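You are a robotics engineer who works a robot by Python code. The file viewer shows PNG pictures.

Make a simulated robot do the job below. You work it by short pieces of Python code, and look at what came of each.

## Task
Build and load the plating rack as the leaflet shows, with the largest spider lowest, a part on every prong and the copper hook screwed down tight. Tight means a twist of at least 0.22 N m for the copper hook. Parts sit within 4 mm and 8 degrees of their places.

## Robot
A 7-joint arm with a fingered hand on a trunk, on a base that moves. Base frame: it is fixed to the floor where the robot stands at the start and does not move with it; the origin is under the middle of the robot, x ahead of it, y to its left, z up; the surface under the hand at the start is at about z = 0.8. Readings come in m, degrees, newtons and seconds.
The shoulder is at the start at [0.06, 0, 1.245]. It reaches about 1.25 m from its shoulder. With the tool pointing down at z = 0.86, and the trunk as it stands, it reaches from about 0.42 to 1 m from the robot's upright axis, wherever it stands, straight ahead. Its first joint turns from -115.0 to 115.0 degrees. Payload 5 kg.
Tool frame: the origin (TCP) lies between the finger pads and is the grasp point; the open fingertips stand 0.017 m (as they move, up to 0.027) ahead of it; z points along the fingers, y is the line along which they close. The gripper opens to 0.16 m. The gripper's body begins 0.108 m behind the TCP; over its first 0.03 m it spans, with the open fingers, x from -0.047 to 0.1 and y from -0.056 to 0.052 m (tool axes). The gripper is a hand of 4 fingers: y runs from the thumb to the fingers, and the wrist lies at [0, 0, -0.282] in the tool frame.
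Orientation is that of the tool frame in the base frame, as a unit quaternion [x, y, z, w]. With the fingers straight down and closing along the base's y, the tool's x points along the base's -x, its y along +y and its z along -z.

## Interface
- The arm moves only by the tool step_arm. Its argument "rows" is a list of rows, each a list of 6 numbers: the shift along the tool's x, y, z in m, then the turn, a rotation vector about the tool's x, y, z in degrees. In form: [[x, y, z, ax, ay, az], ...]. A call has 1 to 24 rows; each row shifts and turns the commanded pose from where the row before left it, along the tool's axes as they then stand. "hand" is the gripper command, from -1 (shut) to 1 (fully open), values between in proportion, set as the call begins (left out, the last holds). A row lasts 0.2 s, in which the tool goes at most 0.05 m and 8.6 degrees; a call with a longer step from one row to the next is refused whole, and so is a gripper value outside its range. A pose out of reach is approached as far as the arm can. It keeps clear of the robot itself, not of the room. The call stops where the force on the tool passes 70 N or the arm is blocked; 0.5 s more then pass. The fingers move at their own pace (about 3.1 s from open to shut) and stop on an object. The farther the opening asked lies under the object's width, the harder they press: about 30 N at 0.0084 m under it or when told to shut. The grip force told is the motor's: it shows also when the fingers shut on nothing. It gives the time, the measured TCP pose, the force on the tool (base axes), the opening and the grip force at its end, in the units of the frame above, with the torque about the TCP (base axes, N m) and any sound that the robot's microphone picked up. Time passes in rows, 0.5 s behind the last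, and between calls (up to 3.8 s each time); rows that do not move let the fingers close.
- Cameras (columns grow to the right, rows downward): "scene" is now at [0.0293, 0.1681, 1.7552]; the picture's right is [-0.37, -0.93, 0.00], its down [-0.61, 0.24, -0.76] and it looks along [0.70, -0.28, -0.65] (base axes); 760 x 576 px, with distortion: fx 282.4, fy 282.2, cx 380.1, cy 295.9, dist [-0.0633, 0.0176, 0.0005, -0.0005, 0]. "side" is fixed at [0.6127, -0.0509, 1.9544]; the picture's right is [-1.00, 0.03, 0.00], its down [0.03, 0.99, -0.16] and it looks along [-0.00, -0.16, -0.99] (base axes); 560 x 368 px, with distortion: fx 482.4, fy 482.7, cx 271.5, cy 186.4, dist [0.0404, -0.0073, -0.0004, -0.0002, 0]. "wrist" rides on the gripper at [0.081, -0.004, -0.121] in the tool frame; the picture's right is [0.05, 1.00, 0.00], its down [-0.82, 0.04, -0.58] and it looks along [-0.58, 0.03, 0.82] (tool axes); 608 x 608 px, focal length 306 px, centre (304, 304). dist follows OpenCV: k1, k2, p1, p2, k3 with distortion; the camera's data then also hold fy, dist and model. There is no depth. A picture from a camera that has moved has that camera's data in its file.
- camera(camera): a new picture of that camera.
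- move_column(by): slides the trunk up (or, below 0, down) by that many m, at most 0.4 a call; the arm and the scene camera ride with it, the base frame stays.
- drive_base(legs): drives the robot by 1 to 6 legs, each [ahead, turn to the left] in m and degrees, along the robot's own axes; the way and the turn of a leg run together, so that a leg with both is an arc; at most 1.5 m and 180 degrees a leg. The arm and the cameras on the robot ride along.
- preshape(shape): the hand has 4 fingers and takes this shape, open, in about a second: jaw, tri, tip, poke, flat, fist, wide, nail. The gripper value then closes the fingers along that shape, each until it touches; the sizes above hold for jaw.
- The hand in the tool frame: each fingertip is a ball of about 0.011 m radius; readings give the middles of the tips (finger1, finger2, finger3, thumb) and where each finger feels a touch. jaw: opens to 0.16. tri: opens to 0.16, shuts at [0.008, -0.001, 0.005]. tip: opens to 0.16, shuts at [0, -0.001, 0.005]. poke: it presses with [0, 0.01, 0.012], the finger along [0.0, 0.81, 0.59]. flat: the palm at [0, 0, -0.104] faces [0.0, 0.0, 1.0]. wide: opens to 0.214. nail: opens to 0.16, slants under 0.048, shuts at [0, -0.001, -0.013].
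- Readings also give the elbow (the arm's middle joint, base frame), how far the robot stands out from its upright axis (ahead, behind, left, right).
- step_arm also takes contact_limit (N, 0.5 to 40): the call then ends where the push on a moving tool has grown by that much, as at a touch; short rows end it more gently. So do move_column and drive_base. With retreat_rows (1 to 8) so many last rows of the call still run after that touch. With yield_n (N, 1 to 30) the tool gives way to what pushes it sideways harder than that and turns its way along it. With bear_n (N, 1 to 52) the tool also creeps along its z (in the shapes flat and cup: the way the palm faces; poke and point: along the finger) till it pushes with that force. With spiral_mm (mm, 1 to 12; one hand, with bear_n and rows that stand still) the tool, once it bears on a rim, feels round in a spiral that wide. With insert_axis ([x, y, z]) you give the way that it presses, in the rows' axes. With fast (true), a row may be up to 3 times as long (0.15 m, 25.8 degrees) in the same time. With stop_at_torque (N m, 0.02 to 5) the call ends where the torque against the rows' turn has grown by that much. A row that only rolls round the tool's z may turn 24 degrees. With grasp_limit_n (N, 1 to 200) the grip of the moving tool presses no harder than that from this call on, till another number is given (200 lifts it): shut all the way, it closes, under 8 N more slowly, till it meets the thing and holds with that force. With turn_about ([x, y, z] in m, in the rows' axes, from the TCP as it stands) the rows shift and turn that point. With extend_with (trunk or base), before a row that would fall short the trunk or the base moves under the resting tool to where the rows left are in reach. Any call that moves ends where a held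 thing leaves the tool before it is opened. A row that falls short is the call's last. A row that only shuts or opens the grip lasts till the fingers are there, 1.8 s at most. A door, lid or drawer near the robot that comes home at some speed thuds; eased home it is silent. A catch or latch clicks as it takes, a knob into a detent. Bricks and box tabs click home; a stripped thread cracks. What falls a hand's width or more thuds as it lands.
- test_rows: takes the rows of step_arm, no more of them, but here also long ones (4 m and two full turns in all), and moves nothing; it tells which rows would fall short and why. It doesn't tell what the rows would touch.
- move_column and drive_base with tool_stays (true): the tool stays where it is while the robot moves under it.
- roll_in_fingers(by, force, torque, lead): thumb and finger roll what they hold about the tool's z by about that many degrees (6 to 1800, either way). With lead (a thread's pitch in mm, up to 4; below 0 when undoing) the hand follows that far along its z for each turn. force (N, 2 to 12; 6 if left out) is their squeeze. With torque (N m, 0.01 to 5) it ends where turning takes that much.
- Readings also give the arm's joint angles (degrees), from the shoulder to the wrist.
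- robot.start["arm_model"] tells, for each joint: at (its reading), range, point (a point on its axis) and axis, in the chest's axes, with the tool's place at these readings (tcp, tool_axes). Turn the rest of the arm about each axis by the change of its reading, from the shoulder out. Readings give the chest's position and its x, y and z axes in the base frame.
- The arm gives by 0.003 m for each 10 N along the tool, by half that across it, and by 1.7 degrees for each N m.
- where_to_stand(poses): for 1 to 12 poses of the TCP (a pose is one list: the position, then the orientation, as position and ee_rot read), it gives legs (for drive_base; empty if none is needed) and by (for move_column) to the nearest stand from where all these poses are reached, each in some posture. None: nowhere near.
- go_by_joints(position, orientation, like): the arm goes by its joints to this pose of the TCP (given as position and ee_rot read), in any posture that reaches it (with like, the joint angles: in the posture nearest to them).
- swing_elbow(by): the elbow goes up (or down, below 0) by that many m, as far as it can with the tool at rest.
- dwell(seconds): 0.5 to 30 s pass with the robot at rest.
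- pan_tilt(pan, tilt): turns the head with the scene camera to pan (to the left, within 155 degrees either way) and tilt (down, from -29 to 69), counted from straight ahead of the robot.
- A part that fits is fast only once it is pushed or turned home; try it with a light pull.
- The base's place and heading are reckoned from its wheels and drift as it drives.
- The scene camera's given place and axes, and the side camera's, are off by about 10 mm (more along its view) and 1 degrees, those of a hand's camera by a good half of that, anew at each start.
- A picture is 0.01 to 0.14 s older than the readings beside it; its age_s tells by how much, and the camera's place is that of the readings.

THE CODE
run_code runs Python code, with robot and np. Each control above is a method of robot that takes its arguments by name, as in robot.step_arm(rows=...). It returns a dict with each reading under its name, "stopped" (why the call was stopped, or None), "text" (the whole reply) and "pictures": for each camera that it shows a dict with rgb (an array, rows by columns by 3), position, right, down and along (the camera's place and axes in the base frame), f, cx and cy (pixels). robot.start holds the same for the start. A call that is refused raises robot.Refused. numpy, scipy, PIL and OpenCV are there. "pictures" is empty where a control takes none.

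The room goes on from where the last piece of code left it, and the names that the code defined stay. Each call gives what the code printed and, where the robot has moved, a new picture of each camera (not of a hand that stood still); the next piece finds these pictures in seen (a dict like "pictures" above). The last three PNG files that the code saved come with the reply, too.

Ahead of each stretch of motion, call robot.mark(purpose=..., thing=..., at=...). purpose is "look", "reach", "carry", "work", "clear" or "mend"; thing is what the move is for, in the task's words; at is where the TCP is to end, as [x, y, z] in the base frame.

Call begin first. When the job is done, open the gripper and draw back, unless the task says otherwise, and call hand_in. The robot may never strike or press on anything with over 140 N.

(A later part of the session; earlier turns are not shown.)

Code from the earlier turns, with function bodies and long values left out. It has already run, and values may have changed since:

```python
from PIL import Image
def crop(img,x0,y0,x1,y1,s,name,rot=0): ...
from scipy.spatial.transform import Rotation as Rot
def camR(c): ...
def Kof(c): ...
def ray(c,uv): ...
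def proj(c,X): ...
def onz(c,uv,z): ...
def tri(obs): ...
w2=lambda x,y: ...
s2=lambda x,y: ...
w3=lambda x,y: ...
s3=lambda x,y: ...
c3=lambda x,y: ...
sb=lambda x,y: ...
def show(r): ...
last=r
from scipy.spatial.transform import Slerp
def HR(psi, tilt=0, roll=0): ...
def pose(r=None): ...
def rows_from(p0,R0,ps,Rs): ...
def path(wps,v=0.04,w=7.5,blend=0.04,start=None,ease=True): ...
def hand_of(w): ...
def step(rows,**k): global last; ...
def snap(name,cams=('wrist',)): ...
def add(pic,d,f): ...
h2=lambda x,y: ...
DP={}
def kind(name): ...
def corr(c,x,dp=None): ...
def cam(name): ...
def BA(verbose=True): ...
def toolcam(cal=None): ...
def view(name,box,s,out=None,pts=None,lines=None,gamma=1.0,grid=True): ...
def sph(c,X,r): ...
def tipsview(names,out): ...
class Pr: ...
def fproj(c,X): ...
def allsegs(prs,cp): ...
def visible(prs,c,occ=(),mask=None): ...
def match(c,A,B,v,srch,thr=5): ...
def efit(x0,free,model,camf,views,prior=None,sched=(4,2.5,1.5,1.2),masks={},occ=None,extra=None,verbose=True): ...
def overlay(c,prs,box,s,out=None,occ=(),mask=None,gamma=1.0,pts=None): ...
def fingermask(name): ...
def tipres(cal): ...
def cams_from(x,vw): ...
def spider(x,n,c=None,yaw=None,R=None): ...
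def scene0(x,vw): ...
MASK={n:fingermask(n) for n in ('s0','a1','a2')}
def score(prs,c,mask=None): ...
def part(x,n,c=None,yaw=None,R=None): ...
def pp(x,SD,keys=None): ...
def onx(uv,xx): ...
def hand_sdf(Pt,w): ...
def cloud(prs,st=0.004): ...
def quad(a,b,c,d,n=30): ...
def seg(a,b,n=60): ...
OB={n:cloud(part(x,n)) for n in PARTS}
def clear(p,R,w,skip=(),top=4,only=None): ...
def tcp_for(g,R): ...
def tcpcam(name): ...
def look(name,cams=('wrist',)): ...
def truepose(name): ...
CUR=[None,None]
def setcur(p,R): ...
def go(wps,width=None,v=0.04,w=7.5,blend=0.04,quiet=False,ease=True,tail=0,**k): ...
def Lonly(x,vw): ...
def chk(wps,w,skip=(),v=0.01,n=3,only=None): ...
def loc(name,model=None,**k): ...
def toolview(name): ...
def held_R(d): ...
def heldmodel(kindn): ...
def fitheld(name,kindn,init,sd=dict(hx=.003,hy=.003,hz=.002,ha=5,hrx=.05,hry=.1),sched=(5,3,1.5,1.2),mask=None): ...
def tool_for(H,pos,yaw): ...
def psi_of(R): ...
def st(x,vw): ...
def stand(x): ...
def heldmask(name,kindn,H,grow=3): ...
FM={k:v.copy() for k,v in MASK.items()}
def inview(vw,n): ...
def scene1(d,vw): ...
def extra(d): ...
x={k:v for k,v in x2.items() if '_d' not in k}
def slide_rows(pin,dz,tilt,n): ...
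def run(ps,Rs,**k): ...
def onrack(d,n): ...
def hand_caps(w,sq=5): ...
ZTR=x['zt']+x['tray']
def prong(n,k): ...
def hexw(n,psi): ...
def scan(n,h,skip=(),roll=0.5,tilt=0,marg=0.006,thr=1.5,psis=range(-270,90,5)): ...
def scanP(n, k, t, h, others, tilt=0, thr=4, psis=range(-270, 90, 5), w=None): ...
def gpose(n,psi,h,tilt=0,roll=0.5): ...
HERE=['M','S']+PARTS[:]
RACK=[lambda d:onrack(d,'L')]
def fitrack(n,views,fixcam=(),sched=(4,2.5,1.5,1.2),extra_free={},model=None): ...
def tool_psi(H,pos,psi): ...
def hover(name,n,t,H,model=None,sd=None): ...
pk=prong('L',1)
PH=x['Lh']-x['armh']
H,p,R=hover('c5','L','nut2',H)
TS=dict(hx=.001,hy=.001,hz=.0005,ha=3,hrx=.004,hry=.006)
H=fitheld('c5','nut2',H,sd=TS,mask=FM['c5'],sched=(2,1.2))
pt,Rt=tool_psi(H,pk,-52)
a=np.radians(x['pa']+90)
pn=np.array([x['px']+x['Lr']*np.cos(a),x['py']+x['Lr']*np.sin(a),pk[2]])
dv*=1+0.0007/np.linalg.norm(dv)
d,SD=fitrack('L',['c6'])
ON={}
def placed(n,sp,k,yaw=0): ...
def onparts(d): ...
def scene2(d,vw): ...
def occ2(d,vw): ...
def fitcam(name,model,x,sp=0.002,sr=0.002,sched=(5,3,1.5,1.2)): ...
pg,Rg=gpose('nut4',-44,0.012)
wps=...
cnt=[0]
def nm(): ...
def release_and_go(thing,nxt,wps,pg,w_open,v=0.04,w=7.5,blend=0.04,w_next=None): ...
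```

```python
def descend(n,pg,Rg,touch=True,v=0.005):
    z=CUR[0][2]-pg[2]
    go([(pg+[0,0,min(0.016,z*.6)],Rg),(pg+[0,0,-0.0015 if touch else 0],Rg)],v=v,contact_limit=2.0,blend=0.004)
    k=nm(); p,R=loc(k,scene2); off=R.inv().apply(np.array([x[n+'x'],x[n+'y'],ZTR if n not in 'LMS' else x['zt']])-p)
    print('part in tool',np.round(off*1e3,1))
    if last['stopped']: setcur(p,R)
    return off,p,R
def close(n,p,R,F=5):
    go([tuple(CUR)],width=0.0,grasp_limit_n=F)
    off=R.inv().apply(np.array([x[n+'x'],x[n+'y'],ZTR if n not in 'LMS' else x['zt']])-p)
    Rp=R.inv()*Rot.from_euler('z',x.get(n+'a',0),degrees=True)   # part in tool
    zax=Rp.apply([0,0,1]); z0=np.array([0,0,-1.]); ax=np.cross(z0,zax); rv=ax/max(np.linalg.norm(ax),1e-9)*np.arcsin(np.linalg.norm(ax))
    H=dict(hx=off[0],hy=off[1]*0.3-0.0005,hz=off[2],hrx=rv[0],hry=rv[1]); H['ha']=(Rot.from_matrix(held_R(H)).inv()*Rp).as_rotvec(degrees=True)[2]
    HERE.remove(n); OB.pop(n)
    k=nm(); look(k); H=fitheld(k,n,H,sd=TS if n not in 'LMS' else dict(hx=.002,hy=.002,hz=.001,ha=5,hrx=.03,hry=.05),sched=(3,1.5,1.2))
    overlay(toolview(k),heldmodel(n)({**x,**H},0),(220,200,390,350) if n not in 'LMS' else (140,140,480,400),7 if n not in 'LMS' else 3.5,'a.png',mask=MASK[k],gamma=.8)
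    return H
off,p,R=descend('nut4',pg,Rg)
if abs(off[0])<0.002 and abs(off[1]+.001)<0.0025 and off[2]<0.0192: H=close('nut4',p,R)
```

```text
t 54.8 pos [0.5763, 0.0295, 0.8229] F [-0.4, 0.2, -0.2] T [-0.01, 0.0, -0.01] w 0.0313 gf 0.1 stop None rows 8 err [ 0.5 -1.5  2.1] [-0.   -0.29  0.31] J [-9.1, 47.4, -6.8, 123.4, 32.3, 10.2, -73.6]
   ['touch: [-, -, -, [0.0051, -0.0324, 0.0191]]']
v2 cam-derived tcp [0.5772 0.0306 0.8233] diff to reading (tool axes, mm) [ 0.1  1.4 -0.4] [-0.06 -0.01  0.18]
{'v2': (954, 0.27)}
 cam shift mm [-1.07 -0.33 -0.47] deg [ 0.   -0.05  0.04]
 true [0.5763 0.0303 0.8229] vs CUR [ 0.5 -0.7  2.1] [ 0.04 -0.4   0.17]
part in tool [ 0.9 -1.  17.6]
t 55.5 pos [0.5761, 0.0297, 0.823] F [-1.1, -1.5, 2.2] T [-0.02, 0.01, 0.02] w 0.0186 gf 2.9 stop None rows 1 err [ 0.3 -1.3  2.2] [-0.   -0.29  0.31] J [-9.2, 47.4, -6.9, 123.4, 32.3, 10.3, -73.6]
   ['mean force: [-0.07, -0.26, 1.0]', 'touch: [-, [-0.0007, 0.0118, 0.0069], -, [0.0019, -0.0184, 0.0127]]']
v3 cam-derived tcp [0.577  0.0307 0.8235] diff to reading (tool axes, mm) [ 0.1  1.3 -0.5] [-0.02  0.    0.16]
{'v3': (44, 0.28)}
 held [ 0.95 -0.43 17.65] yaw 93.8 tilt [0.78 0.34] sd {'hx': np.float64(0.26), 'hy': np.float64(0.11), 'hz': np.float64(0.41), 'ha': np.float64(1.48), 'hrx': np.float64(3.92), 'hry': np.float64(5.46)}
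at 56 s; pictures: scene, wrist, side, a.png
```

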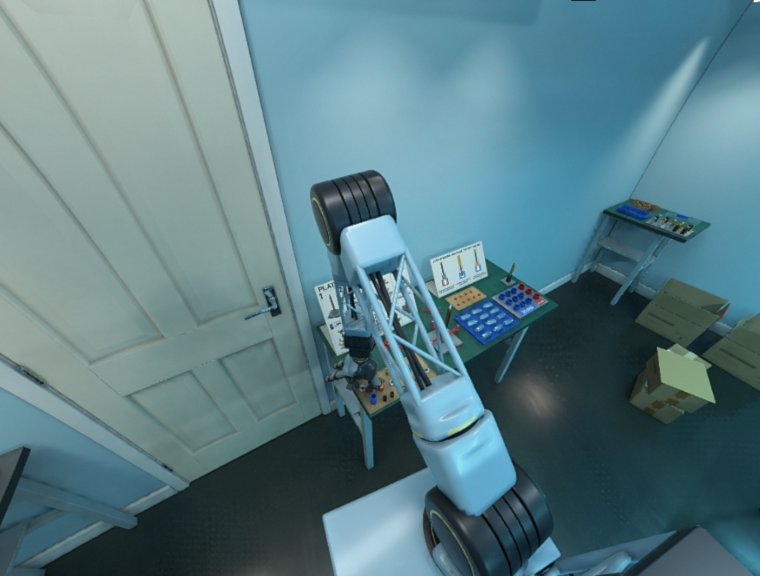

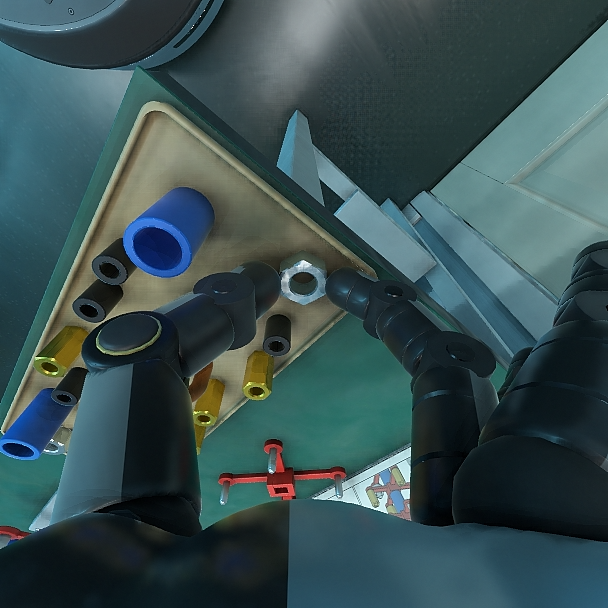

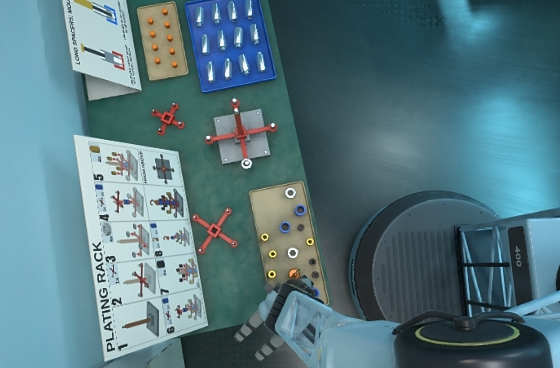

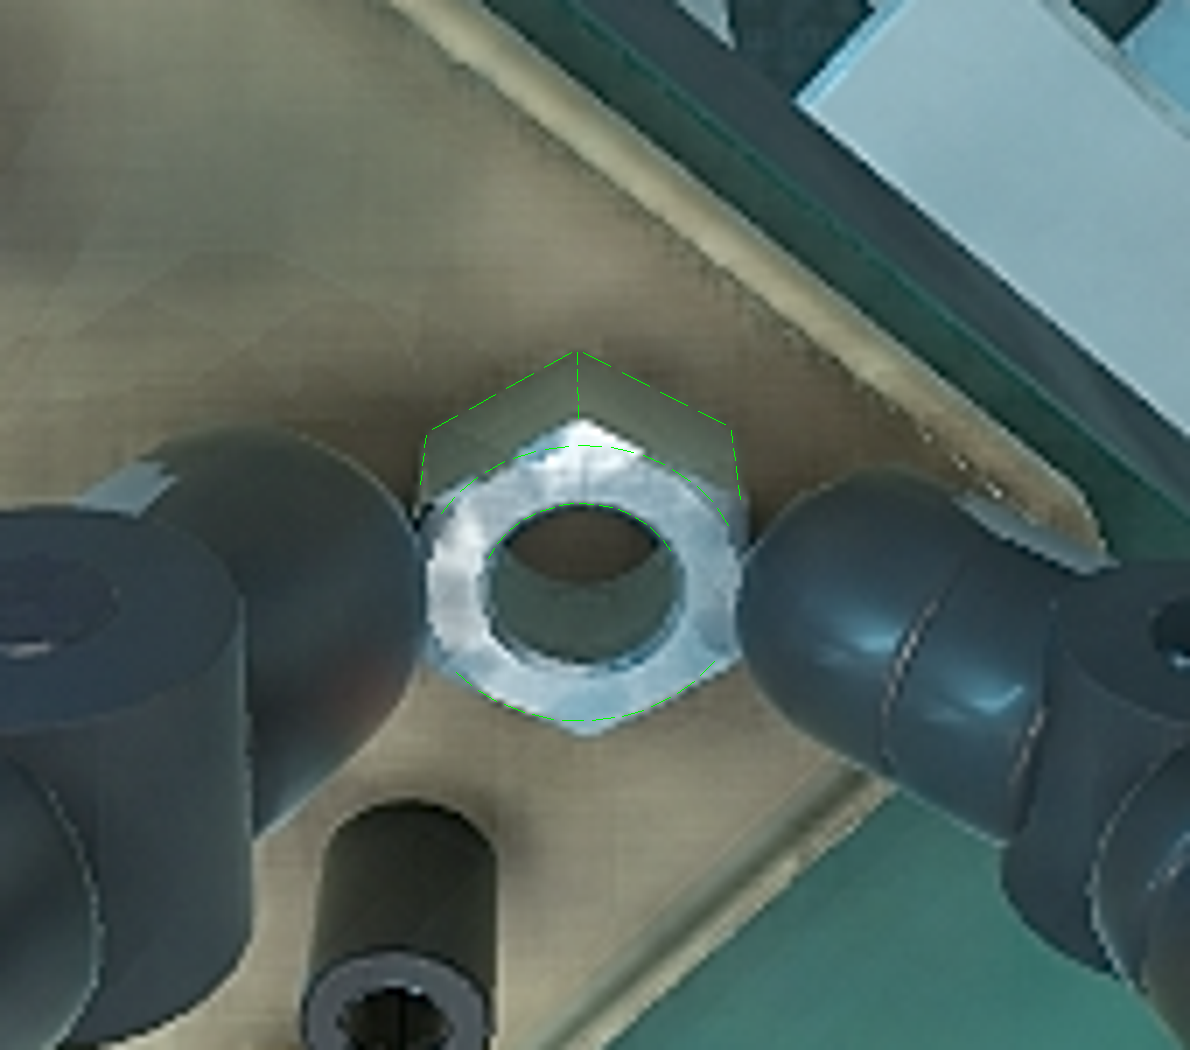

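```python
SQ=[10]
pk=prong('L',2); pt,Rt=tool_psi(H,pk+[0,0,PH+0.008],37)
wps=[(CUR[0]+[0.002,0.003,0.095],CUR[1]),((0.565,-0.14,0.935),HR(-8,0,.5)),((0.548,-0.35,0.915),HR(33,0,.5)),(pt+[-0.02,0,0.014],Rt),(pt,Rt)]
chk(wps,0.022,n=5)
print(robot.test_rows(rows=path(wps,start=tuple(CUR))[0])['text'])
```

```text
clear [(8.0, 'rim', 'fin2', '1/57'), (9.0, 'sp3', 'thumb1', '1/57'), (9.4, 'hook', 'thumb0', '1/57'), (11.0, 'stand', 'palm', '57/57'), (15.7, 'L', 'thumb2', '57/57')]
every row is in reach
fingertips at the last pose, as now bent (base frame): [[0.499, -0.304, 0.899], [0.585, -0.368, 0.876], [0.546, -0.267, 0.899], [0.612, -0.403, 0.878]]
at 56 s; pictures: scene, wrist, side
```

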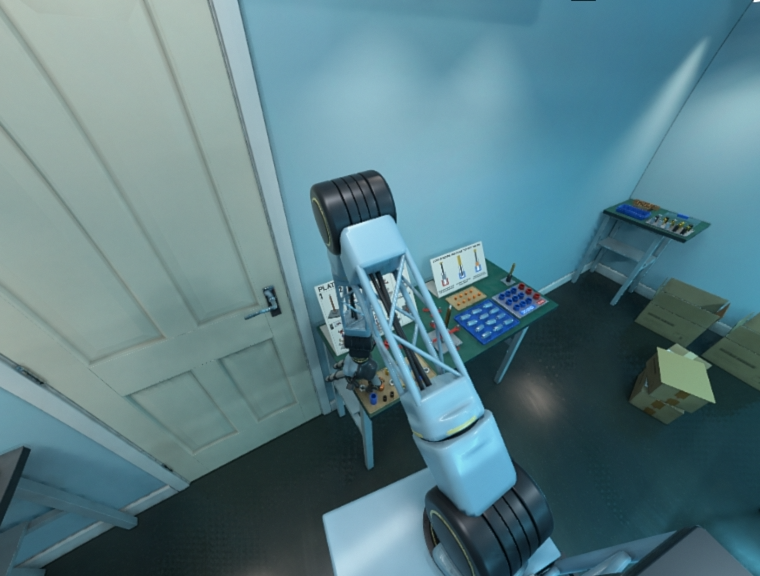

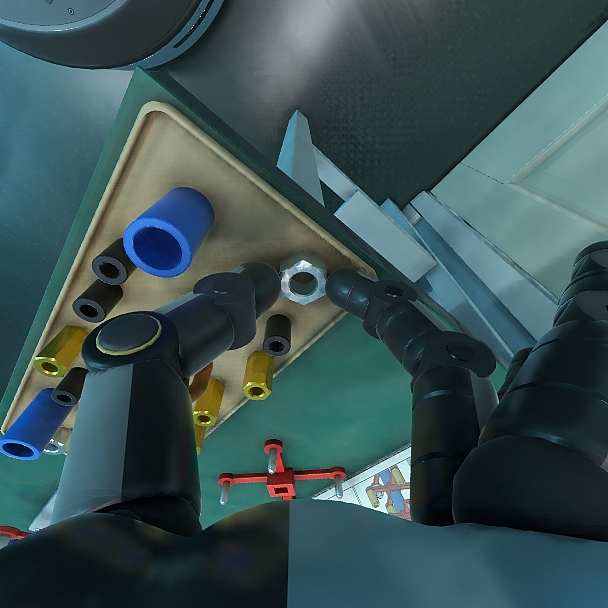

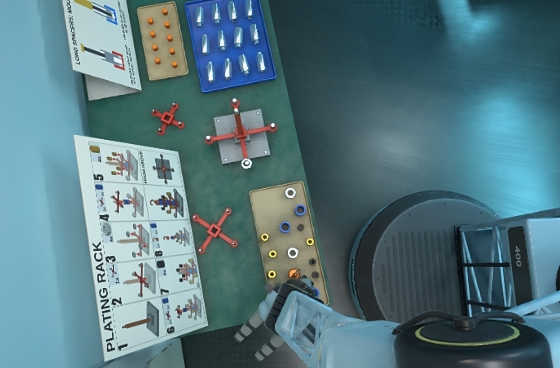

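```python
def path(wps,v=0.04,w=7.5,blend=0.04,start=None,ease=True):
    p0,R0=start or pose()
    Pp=[p0]+[np.array(a[0],float) for a in wps]; Rr=[R0]+[a[1] for a in wps]; V=[min(v,a[2]) if len(a)>2 else v for a in wps]
    cs=[max(np.linalg.norm(Pp[i+1]-Pp[i])/V[i],np.degrees((Rr[i].inv()*Rr[i+1]).magnitude())/w,1e-4) for i in range(len(wps))]
    T=np.r_[0,np.cumsum(cs)]; sl=Slerp(T,Rot.concatenate(Rr))
    def lin(t): return np.array([np.interp(t,T,[p[k] for p in Pp]) for k in range(3)])
    def pos(t):
        for i in range(1,len(Pp)-1):
            la=np.linalg.norm(Pp[i]-Pp[i-1]); lb=np.linalg.norm(Pp[i+1]-Pp[i])
            if la<1e-6 or lb<1e-6: continue
            b=min(blend,la*.45,lb*.45); ta=T[i]-cs[i-1]*b/la; tb=T[i]+cs[i]*b/lb
            if ta<t<tb:
                u=(t-ta)/(tb-ta); return (1-u)**2*lin(ta)+2*u*(1-u)*Pp[i]+u*u*lin(tb)
        return lin(t)
    tot=T[-1]
    for n in range(max(1,int(np.ceil(tot))),300):
        wts=np.ones(n)
        if ease and n>=4: wts[0]=.5;wts[-1]=.35;wts[-2]=.75
        elif ease and n>=2: wts[-1]=.6
        if tot/wts.sum()>1.0001: continue
        ts=np.clip(np.cumsum(wts)/wts.sum()*tot,0,tot); ps=[pos(t) for t in ts]; Rs=[sl(t) for t in ts]
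        rows=rows_from(p0,R0,ps,Rs); a=np.array(rows)
        if np.linalg.norm(a[:,:3],axis=1).max()<0.0495 and np.linalg.norm(a[:,3:],axis=1).max()<8.5: break
    return rows,ps,Rs
def lift0(): return [(CUR[0]+[0,0,0.003],CUR[1],0.002),(CUR[0]+[0,0,0.018],CUR[1],0.012)]
wps=lift0()+wps[:3]+[(pt+[-0.02,0,0.014],Rt,0.025),(pt,Rt,0.012)]
robot.mark(purpose='carry',thing='nut',at=[float(a) for a in pk+[0,0,.018]])
go(wps,v=0.045,blend=0.04)
H,p,R=hover(nm(),'L','nut4',H,sd=TS)
```

```text
t 60.1 pos [0.5986, -0.3852, 0.8822] F [-0.5, 0.2, -0.6] T [-0.01, 0.0, -0.01] w 0.0197 gf 5.0 stop None rows 21 err [ 2.9 -2.   1.2] [ 0.19 -0.34  0.08] J [42.4, 48.7, 8.5, 102.4, -11.1, 30.2, -154.1]
   ['touch: [-, [-0.0002, 0.0121, 0.0058], -, [0.0012, -0.0124, 0.0061]]']
v4 cam-derived tcp [ 0.599  -0.3854  0.8814] diff to reading (tool axes, mm) [-0.2 -0.4  0.8] [0.04 0.07 0.09]
{'v4': (46, 0.34)}
 held [ 0.67 -0.39 17.52] yaw 92.7 tilt [0.8  0.55] sd {'hx': np.float64(0.24), 'hy': np.float64(0.1), 'hz': np.float64(0.4), 'ha': np.float64(1.19), 'hrx': np.float64(3.88), 'hry': np.float64(5.33)}
{'v4': (829, 0.27)}
 cam shift mm [-0.03 -1.47  0.4 ] deg [0.19 0.05 0.05]
 true [ 0.5988 -0.3864  0.8819] vs CUR [ 3.1 -3.2  0.9] vs reading [ 0.2 -1.2 -0.3] [ 0.3  -0.27  0.04]
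at 60 s; pictures: scene, wrist, side, a.png
```

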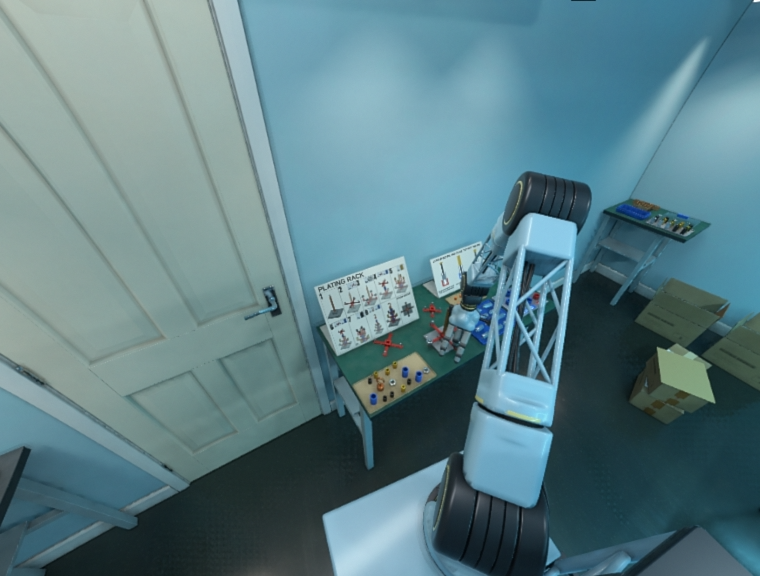

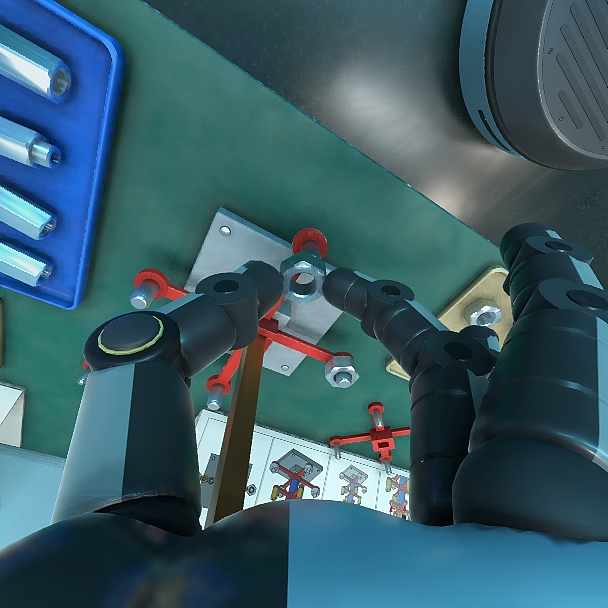

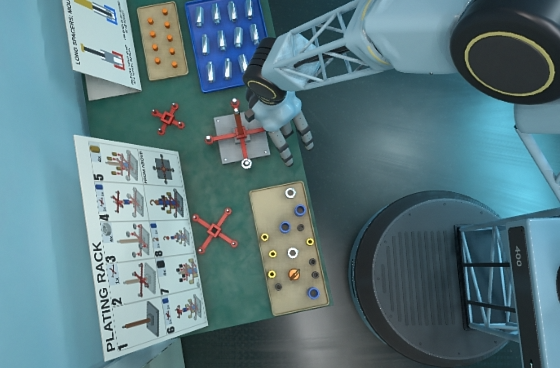

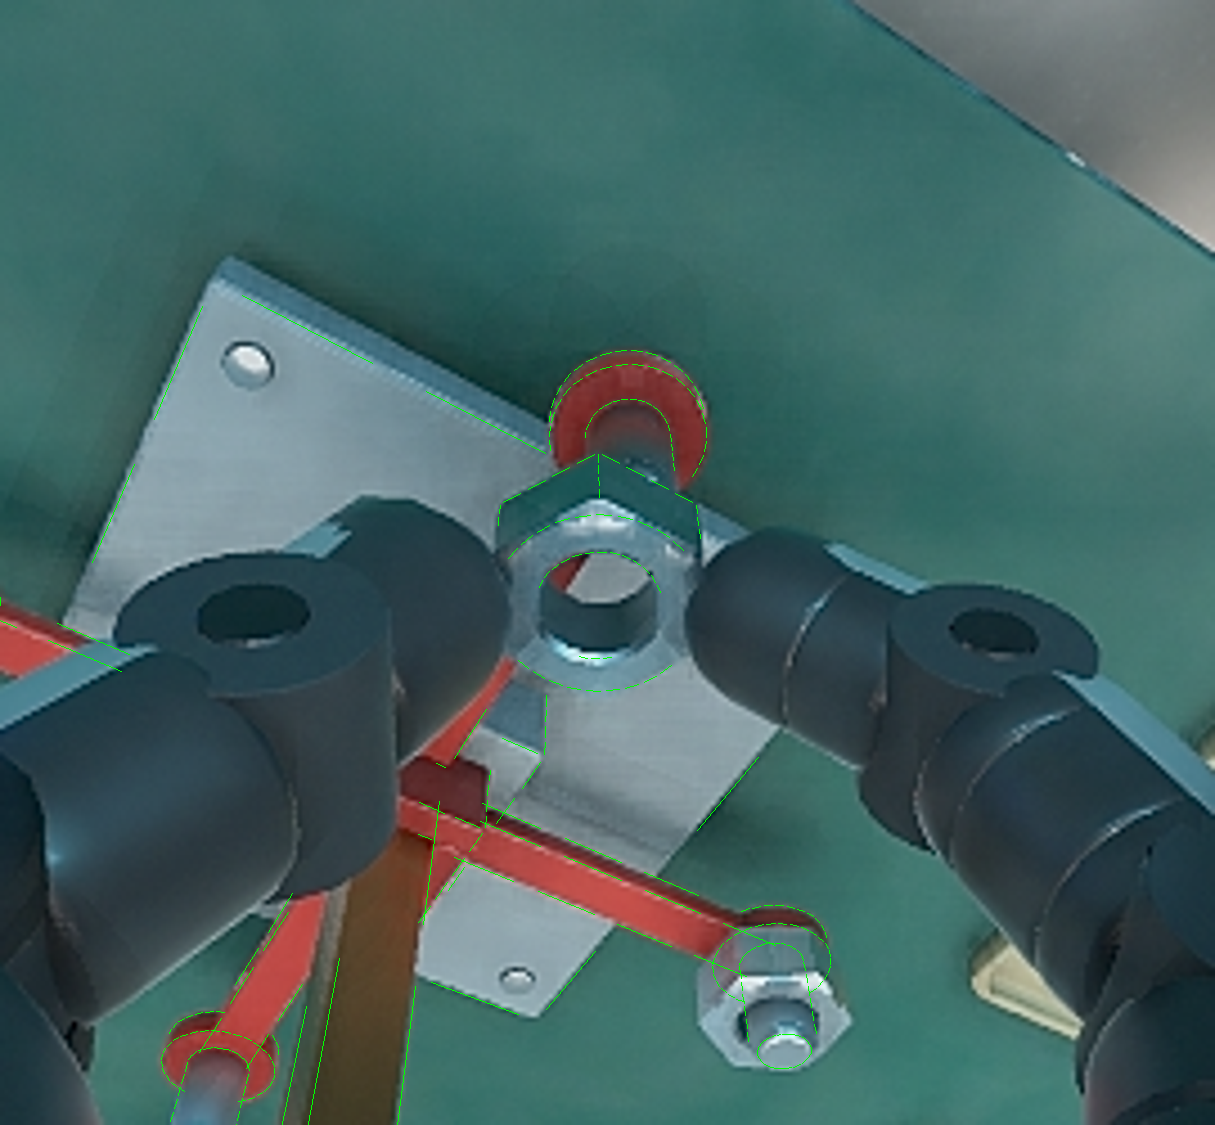

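```python
def setcur(p,R,k=0.25):
    CUR[0]=np.array(p,float); CUR[1]=CUR[1]*Rot.from_rotvec(k*(CUR[1].inv()*R).as_rotvec())
def seat(H,pk,ph,p,R,v=0.004,over=0.001,lim=2.5):
    """from the hover pose: centre over the prong and go down"""
    hole=p+R.apply([H['hx'],H['hy'],H['hz']]); dv=pk-hole; print('correction mm',np.round(dv*1e3,1))
    setcur(p,R); t=CUR[0]+dv
    go([(t+[0,0,ph+0.003],CUR[1]),(t+[0,0,-over],CUR[1])],v=v,contact_limit=lim,blend=0.001)
    k=nm(); look(k); view(k,(190,170,420,380),5,'a.png',gamma=.8); return k
k=seat(H,pk,PH,p,R)
```

```text
correction mm [ -3.4   2.9 -28.9]
t 62.5 pos [0.5941, -0.3816, 0.8523] F [-1.1, -0.6, 1.3] T [-0.01, 0.01, -0.01] w 0.0197 gf 5.0 stop None rows 10 err [-1.3  1.9  0.3] [ 0.01 -0.31  0.07] J [42.0, 51.2, 8.0, 102.6, -11.9, 27.4, -153.3]
   ['touch: [-, [0.0003, 0.0122, 0.006], -, [0.0008, -0.013, 0.0065]]']
v5 cam-derived tcp [ 0.5952 -0.3818  0.8518] diff to reading (tool axes, mm) [-0.8 -0.8  0.5] [ 0.05 -0.06  0.13]
at 63 s; pictures: scene, wrist, side, a.png
```

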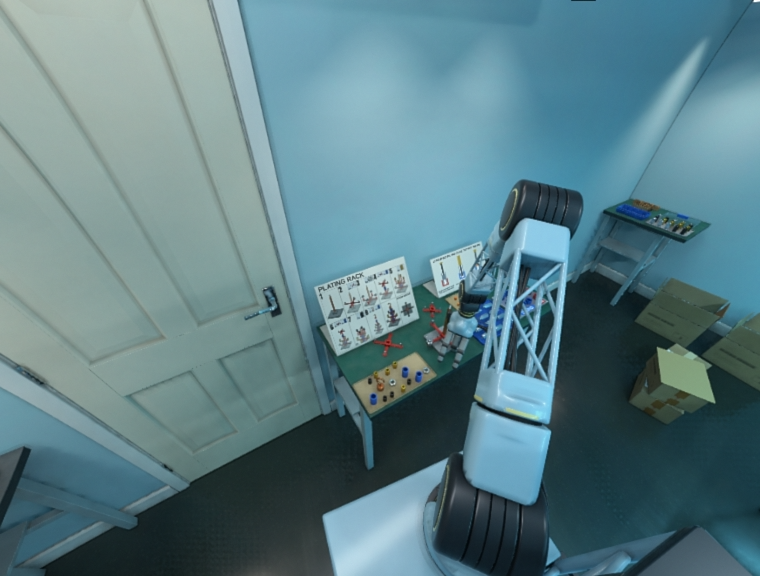

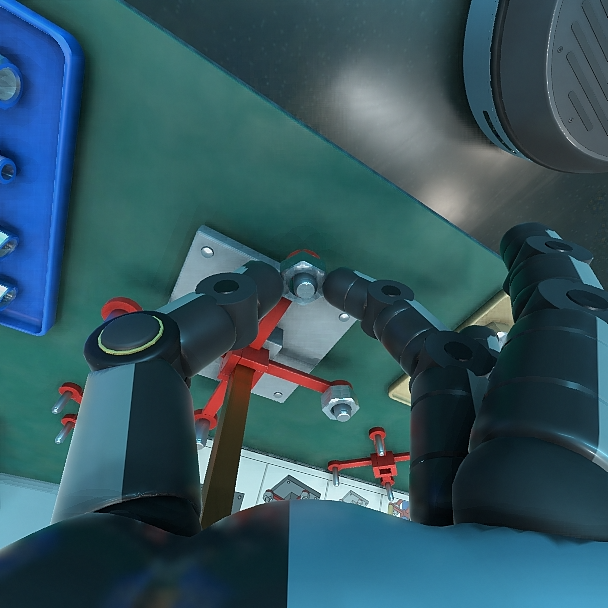

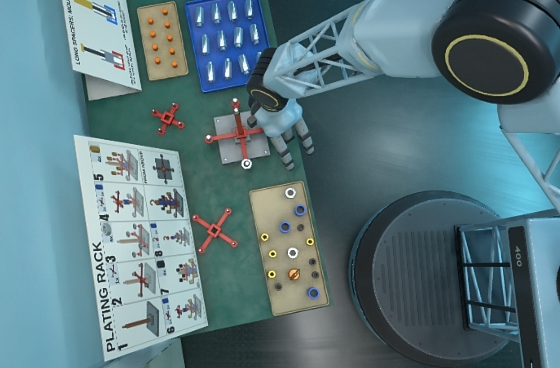

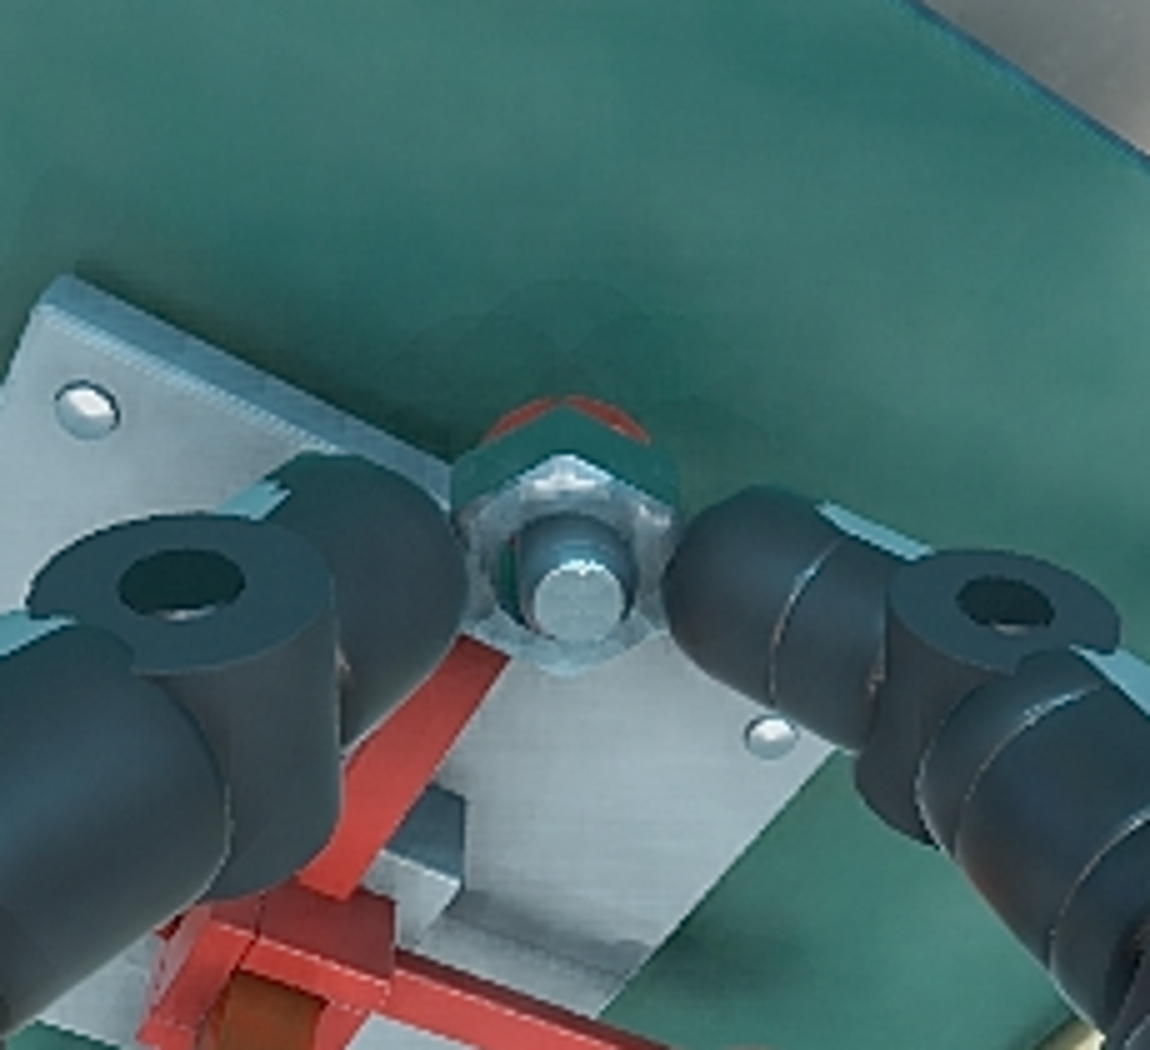

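```python
MASK[k]|=heldmask(k,'nut4',H)
placed('nut4','L',2,H['ha']+37)
def fitrack(n,views,sched=(4,2.5,1.5,1.2),extra_free={},model=None,upd=True):
    d=dict(x); fr={}
    for vw in views:
        for i in range(6): d[f'{vw}_d{i}']=DP.get(vw,np.zeros(6))[i]; fr[f'{vw}_d{i}']=0.002 if i<3 else 0.002
    fr.update({n+'x':.0004,n+'y':.0004,n+'z':.001,n+'a':3,n+'rx':.01,n+'ry':.01}); fr.update(extra_free)
    d,SD=efit(d,fr,model or scene2,cams_from,views,masks=MASK,sched=sched,occ=occ2); pp(d,SD,[k for k in SD if '_d' not in k])
    for vw in views:
        if kind(vw)=='wrist': DP[vw]=np.array([d[f'{vw}_d{i}'] for i in range(6)])
    if upd: x.update({k:d[k] for k in (n+'x',n+'y',n+'a')}); OB[n]=cloud(onrack(x,n))
    return d,SD
d,SD=fitrack('L',[k]); print(truepose(k)[0],pose()[0],CUR[0])
SQ=[5]
best=[]
for psi in list(range(-144,-110,3))+list(range(-42,-26,2)):
    for tl in (-10,-7,-4,0,4):
            R=HR(psi,tl,0.5); w,off=hexw('nut3',psi)
            for dy in (-.001,0,.001):
                p=tcp_for([x['nut3x'],x['nut3y'],ZTR+0.013],R)+R.apply([0,dy,0])
                c=min(clear(p+[0,0,dz],R,w+0.005,skip=('nut3','rim'),top=1)[0] for dz in (0,.012)); best.append((c,psi,round(off),tl,dy))
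for b in sorted(best,reverse=True)[:14]: print(b)
```

```text
{'v5': (764, 0.31)}
Lx 671.85±0.17; Ly -370.23±0.10; Lz 831.97±0.18; La 9.40±0.10; Lrx -28.19±1.79; Lry 2.32±2.43
[ 0.5954 -0.3823  0.8522] [ 0.5941 -0.3816  0.8523] [ 0.5954 -0.3835  0.852 ]
((4.3, 'br1', 'thumb2'), -34, 4, -10, 0.001)
((3.8, 'hook', 'spareC+10'), -32, 6, -10, 0.001)
((3.8, 'br1', 'thumb2'), -34, 4, -10, 0)
((3.4, 'sp2', 'fin1'), -135, 23, -4, 0.001)
((3.4, 'hook', 'spareC+10'), -34, 4, -7, 0.001)
((3.4, 'br1', 'thumb2'), -36, 2, -10, 0.001)
((3.3, 'bk2', 'thumb2'), -132, 26, 0, 0.001)
((3.3, 'bk2', 'thumb2'), -135, 23, -4, 0)
((3.1, 'hook', 'spareC+10'), -32, 6, -10, 0)
((3.1, 'hook', 'spareC+10'), -34, 4, -10, -0.001)
((2.9, 'br1', 'thumb2'), -36, 2, -10, 0)
((2.8, 'hook', 'thumb1'), -132, 26, 4, 0)
((2.8, 'hook', 'spareC+10'), -30, 8, -10, 0.001)
((2.8, 'br1', 'thumb2'), -36, 2, -7, 0.001)
at 63 s; pictures: none, as the robot has not moved
```

```python
SQ=[10]; scanP('L',0,'nut1',0.0135,[1,2],tilt=-7,thr=2,psis=range(-36,0,3)); SQ=[5]
pg,Rg=gpose('nut3',-34,0.0128,tilt=-7); pg=pg+Rg.apply([0,0.0007,0])
wps=[(CUR[0]+[-0.003,0,0.035],CUR[1],0.025),((0.555,-0.30,0.925),HR(20,0,.5)),(pg+[0,-0.04,0.11],HR(-30,-6,.5)),(pg+[0,0,0.08],Rg),(pg+[0,0,0.04],Rg,0.02)]
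chk(wps,0.030,n=5); print([clear(pg+[0,0,dz],Rg,0.0295,skip=('nut3',),top=3) for dz in (0,.01,.02,.03)])
```

```text
L 0 -30:3.2 leaflet/spare-12 | -27:6.9 leaflet/spare-12 | -24:10.6 leaflet/spare-12 | -21:9.4 stand/cam | -18:5.9 stand/cam | -15:2.4 stand/cam
clear [(3.8, 'nut4', 'thumb2', '1/42'), (9.2, 'L', 'fin2', '1/42'), (11.9, 'stand', 'palm', '1/42'), (13.2, 'hook', 'fin1', '42/42'), (17.9, 'br1', 'tnail', '42/42')]
[[(3.0, 'hook', 'spareC+10'), (3.6, 'br1', 'thumb2'), (7.3, 'br4', 'fin1')], [(5.4, 'br1', 'thumb2'), (7.9, 'hook', 'fin2'), (12.5, 'br4', 'fin1')], [(8.4, 'br1', 'thumb2'), (11.1, 'hook', 'fnail'), (20.1, 'br4', 'fin1')], [(10.9, 'br1', 'tnail'), (13.3, 'hook', 'fin1'), (25.0, 'sp2', 'thumb2')]]
at 63 s; pictures: none, as the robot has not moved
```

```python
setcur(*truepose(k))
n=release_and_go('nut','nut',wps,pg,0.0305,v=0.045)
```

```text
released: w 0.0292 F [0.9, -0.2, -0.2] None []
t 67.5 pos [0.5555, -0.0801, 0.8635] F [0.1, 0.2, -0.5] T [0.02, 0.01, 0.0] w 0.0292 gf 0.1 stop None rows 15 err [-2.8  1.6  0.5] [0.09 0.19 0.55] J [7.1, 43.5, -4.6, 122.0, 17.5, 21.8, -83.9]
v6 cam-derived tcp [ 0.5558 -0.0817  0.8626] diff to reading (tool axes, mm) [-1.2 -1.2  0.7] [-0.11 -0.23  0.06]
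{'v6': (1135, 0.28)}
 cam shift mm [-1.46  1.08 -0.22] deg [-0.06  0.03  0.04]
 true [ 0.5543 -0.0807  0.8624] vs CUR [-4.   1.  -0.6] [ -0.38   5.95 -52.59]
at 67 s; pictures: scene, wrist, side, a.png
```

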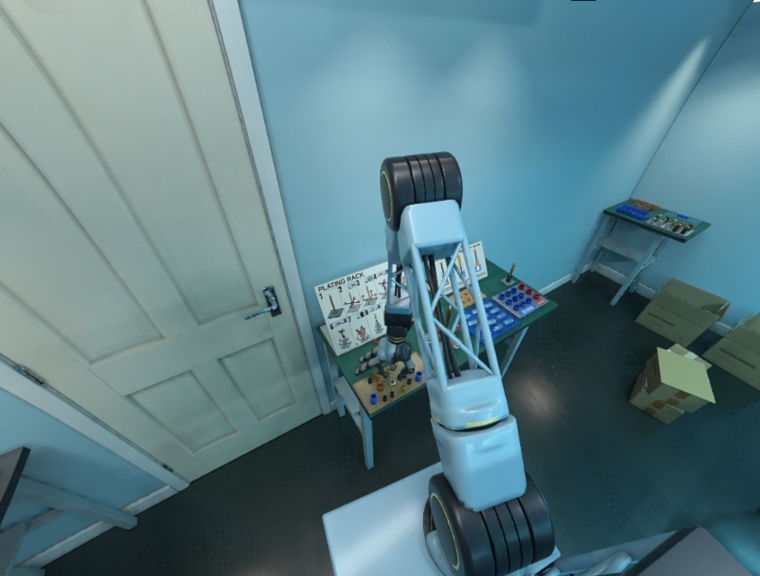

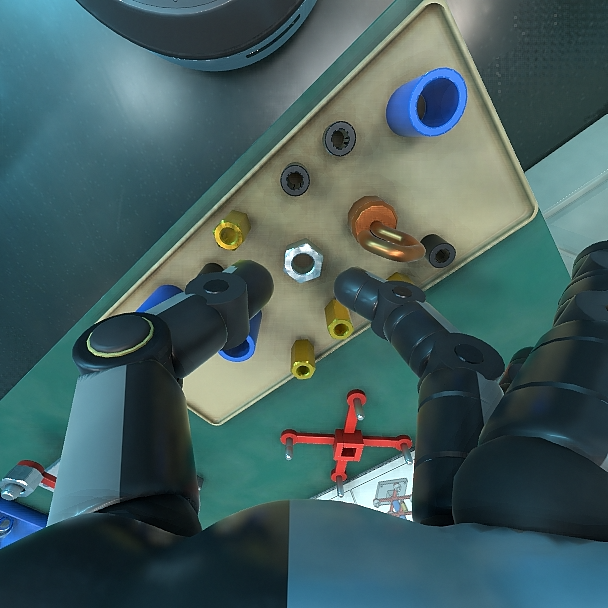

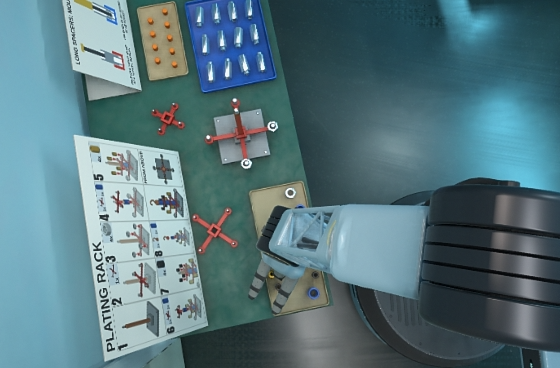

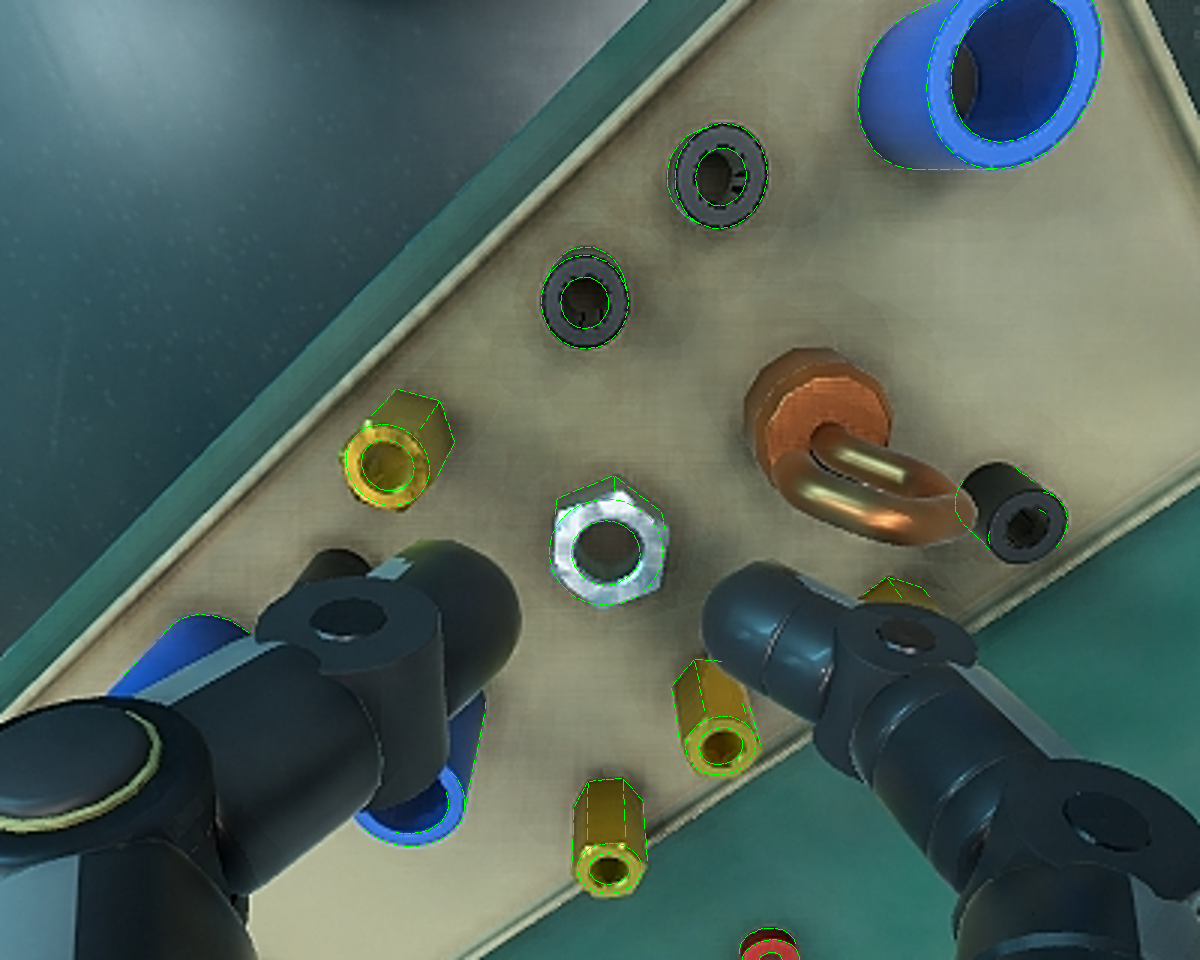

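```python
def setcur(p,R,k=1.0):
    CUR[0]=np.array(p,float); CUR[1]=CUR[1]*Rot.from_rotvec(k*(CUR[1].inv()*R).as_rotvec())
import inspect
def sync(p,R): setcur(p,R,0.3)
setcur(CUR[0],Rg); sync(*truepose('v6')); print((CUR[1]*pose()[1].inv()).as_rotvec(degrees=True))
def release_and_go(thing,nxt,wps,pg,w_open,v=0.045,w=7.5,blend=0.04,w_next=None):
    robot.mark(purpose='clear',thing=thing,at=[float(a) for a in wps[0][0]])
    go([tuple(CUR)],width=w_open,quiet=True); print('released: w',last['grip_width'],'F',last['contact_force'],last.get('touch'),[l for l in last['text'].split('\n') if 'sound' in l or 'heard' in l])
    robot.mark(purpose='reach',thing=nxt,at=[float(a) for a in pg])
    go(wps,v=v,w=w,blend=blend,width=w_next)
    n=nm(); p,R=loc(n,scene2); sync(p,R)
    overlay(cam(n),scene2(x,n),(100,80,500,400),3,'a.png',mask=MASK[n],occ=onparts(x)); return n
def seat(H,pk,ph,p,R,v=0.004,over=0.001,lim=2.5,gain=0.85):
    hole=p+R.apply([H['hx'],H['hy'],H['hz']]); dv=pk-hole; print('correction mm',np.round(dv*1e3,1)); dv[:2]*=gain
    sync(p,R); t=CUR[0]+dv
    go([(t+[0,0,ph+0.003],CUR[1]),(t+[0,0,-over],CUR[1])],v=v,contact_limit=lim,blend=0.001)
    k=nm(); look(k); view(k,(190,170,420,380),5,'a.png',gamma=.8); return k
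def hookpts(d):
    u=np.array([np.cos(np.radians(d['ka'])),np.sin(np.radians(d['ka'])),0]); c=np.array([d['kx'],d['ky'],ZTR+d['kc']])
    t=np.radians(np.linspace(-60,200,27)); return c+d['kr']*(np.cos(t)[:,None]*u+np.sin(t)[:,None]*np.array([0,0,1.]))
hk=dict(kx=0.5561,ky=-0.033,ka=45,kc=0.051,kr=0.015,kR=0.014,kH=0.02)
d={**x,**hk}
d,SD=efit(d,dict(kx=.003,ky=.003,kR=.002,kH=.003),lambda d,v:[Pr((d['kx'],d['ky'],ZTR),0,0,d['kR'],0,d['kH'])],lambda d,v:cam(v),['s0','a1','a2','v6'],sched=(3,2,1.2)); pp(d,SD); hk={k:d[k] for k in hk}
ims=[]
for vw,sz in (('a2',75),('v6',75),('a1',45)):
    c=cam(vw); ctr=fproj(c,np.array([[hk['kx'],hk['ky'],0.84]]))[0]; ctr=np.clip(ctr,sz,608-sz); pr=[Pr((d['kx'],d['ky'],ZTR),0,0,d['kR'],0,d['kH'])]
    ims.append(np.array(overlay(c,pr,(ctr[0]-sz,ctr[1]-sz,int(ctr[0]-sz)+2*sz,int(ctr[1]-sz)+2*sz),260/sz,pts=fproj(c,hookpts(hk))).resize((520,520))))
Image.fromarray(np.hstack(ims)).save('a.png')
```

```text
[-0.0922 -0.1961 -0.3956]
{'s0': (55, 0.15), 'a1': (58, 0.23), 'a2': (27, 0.45), 'v6': (52, 0.32)}
kx 555.97±0.05; ky -32.68±0.07; kR 13.65±0.04; kH 18.11±0.14
at 67 s; pictures: a.png
```

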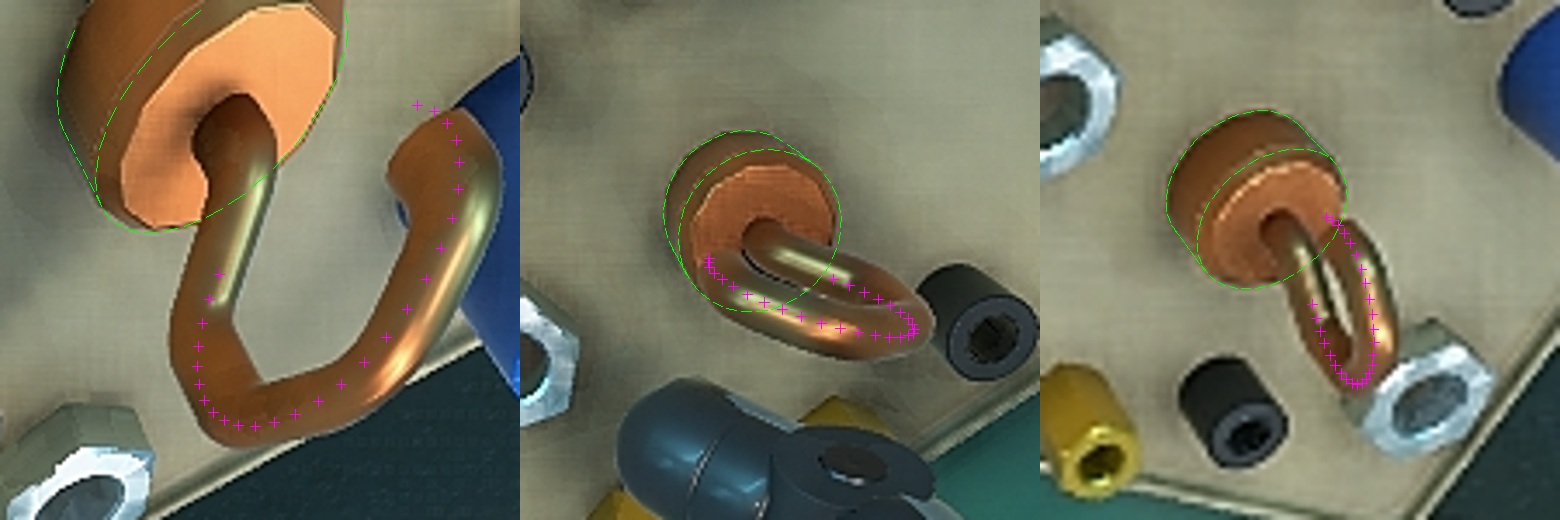

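```python
x.update(hk)
def hookcloud(d):
    Pn=hookpts(d); u=np.array([np.cos(np.radians(d['ka'])),np.sin(np.radians(d['ka'])),0]); n=np.cross(u,[0,0,1]); c=np.array([d['kx'],d['ky'],ZTR+d['kc']])
    rad=(Pn-c)/d['kr']; return np.vstack([Pn+.0035*n,Pn-.0035*n,Pn+.0035*rad,cloud([Pr((d['kx'],d['ky'],ZTR),0,0,.014,0,.02),Pr((d['kx'],d['ky'],ZTR),0,0,.004,.02,.04)])])
OB['hook']=hookcloud(x); print(clear(pg,Rg,0.0295,skip=('nut3',)))
def descend(n,pg,Rg,touch=True,v=0.005,z0=None):
    z=CUR[0][2]-pg[2]
    go([(pg+[0,0,z0 or min(0.018,z*.6)],Rg),(pg+[0,0,-0.0015 if touch else 0],Rg)],v=v,contact_limit=2.0,blend=0.004)
    k=nm(); p,R=loc(k,scene2); off=R.inv().apply(np.array([x[n+'x'],x[n+'y'],ZTR if n not in 'LMS' else x['zt']])-p)
    print('part in tool',np.round(off*1e3,1))
    if last['stopped']: sync(p,R)
    return off,p,R
def go(wps,width=None,v=0.04,w=7.5,blend=0.04,quiet=False,ease=True,tail=0,**k):
    rows,ps,Rs=path(wps,v,w,blend,start=tuple(CUR),ease=ease)
    rows+= [[0.]*6]*tail
    if width is not None: k['hand']=hand_of(width)
    r=step(rows,**k); p,R=pose()
    if r['stopped']:
        i=int(np.argmin([np.linalg.norm(p-q) for q in ps])); setcur(p,Rs[i])
    else: setcur(ps[-1],Rs[-1])
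    if not quiet:
        print(f"t {r['time']} pos {r['position']} F {r['contact_force']} T {r['wrist_torque']} w {r['grip_width']} gf {r['gripper_force']} stop {(r['stopped'] or '')[:75]} rows {len(rows)} err",np.round((p-ps[-1])*1e3,1),np.round((R*Rs[-1].inv()).as_rotvec(degrees=True),2),'J',r['joint angles'])
        ex=[l for l in r['text'].split('\n') if not l.startswith(('time','position','ee_rot','contact_force','wrist_torque','grip_width','gripper_force','shape','fingertips','joint angles','elbow','trunk','robot x','stands','chest','head','joints allow','stopped in'))]
        if ex: print('  ',ex)
    return r
off,p,R=descend('nut3',pg,Rg,z0=0.028)
view(f'v{cnt[0]}',(170,170,440,380),5,'a.png',gamma=.8)
```

```text
[(3.6, 'br1', 'thumb2'), (6.7, 'hook', 'fin2'), (7.3, 'br4', 'fin1'), (9.5, 'bk4', 'spareC+12')]
t 70.2 pos [0.5596, -0.0822, 0.8232] F [-0.2, -0.8, 0.9] T [-0.03, 0.03, 0.02] w 0.0292 gf 0.0 stop stopped in row 10: the force on the tool changed by as much as was asked; t rows 10 err [ 1.3 -0.5  1.7] [-0.   -0.02  0.08] J [8.4, 48.1, -3.3, 120.2, 17.8, 18.9, -83.9]
   ['touch: [-, -, -, [-0.0079, -0.0305, 0.0191]]']
v7 cam-derived tcp [ 0.5603 -0.0821  0.8223] diff to reading (tool axes, mm) [-0.7  0.4  0.8] [0.09 0.14 0.09]
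{'v7': (871, 0.29)}
 cam shift mm [-2.09 -0.44  0.89] deg [-0.15 -0.14  0.03]
 true [ 0.5586 -0.0829  0.8235] vs CUR [-1.  -0.7  0.3] [-0.16  0.02  0.03]
part in tool [-0.7 -0.9 18.3]
at 70 s; pictures: scene, wrist, side, a.png
```

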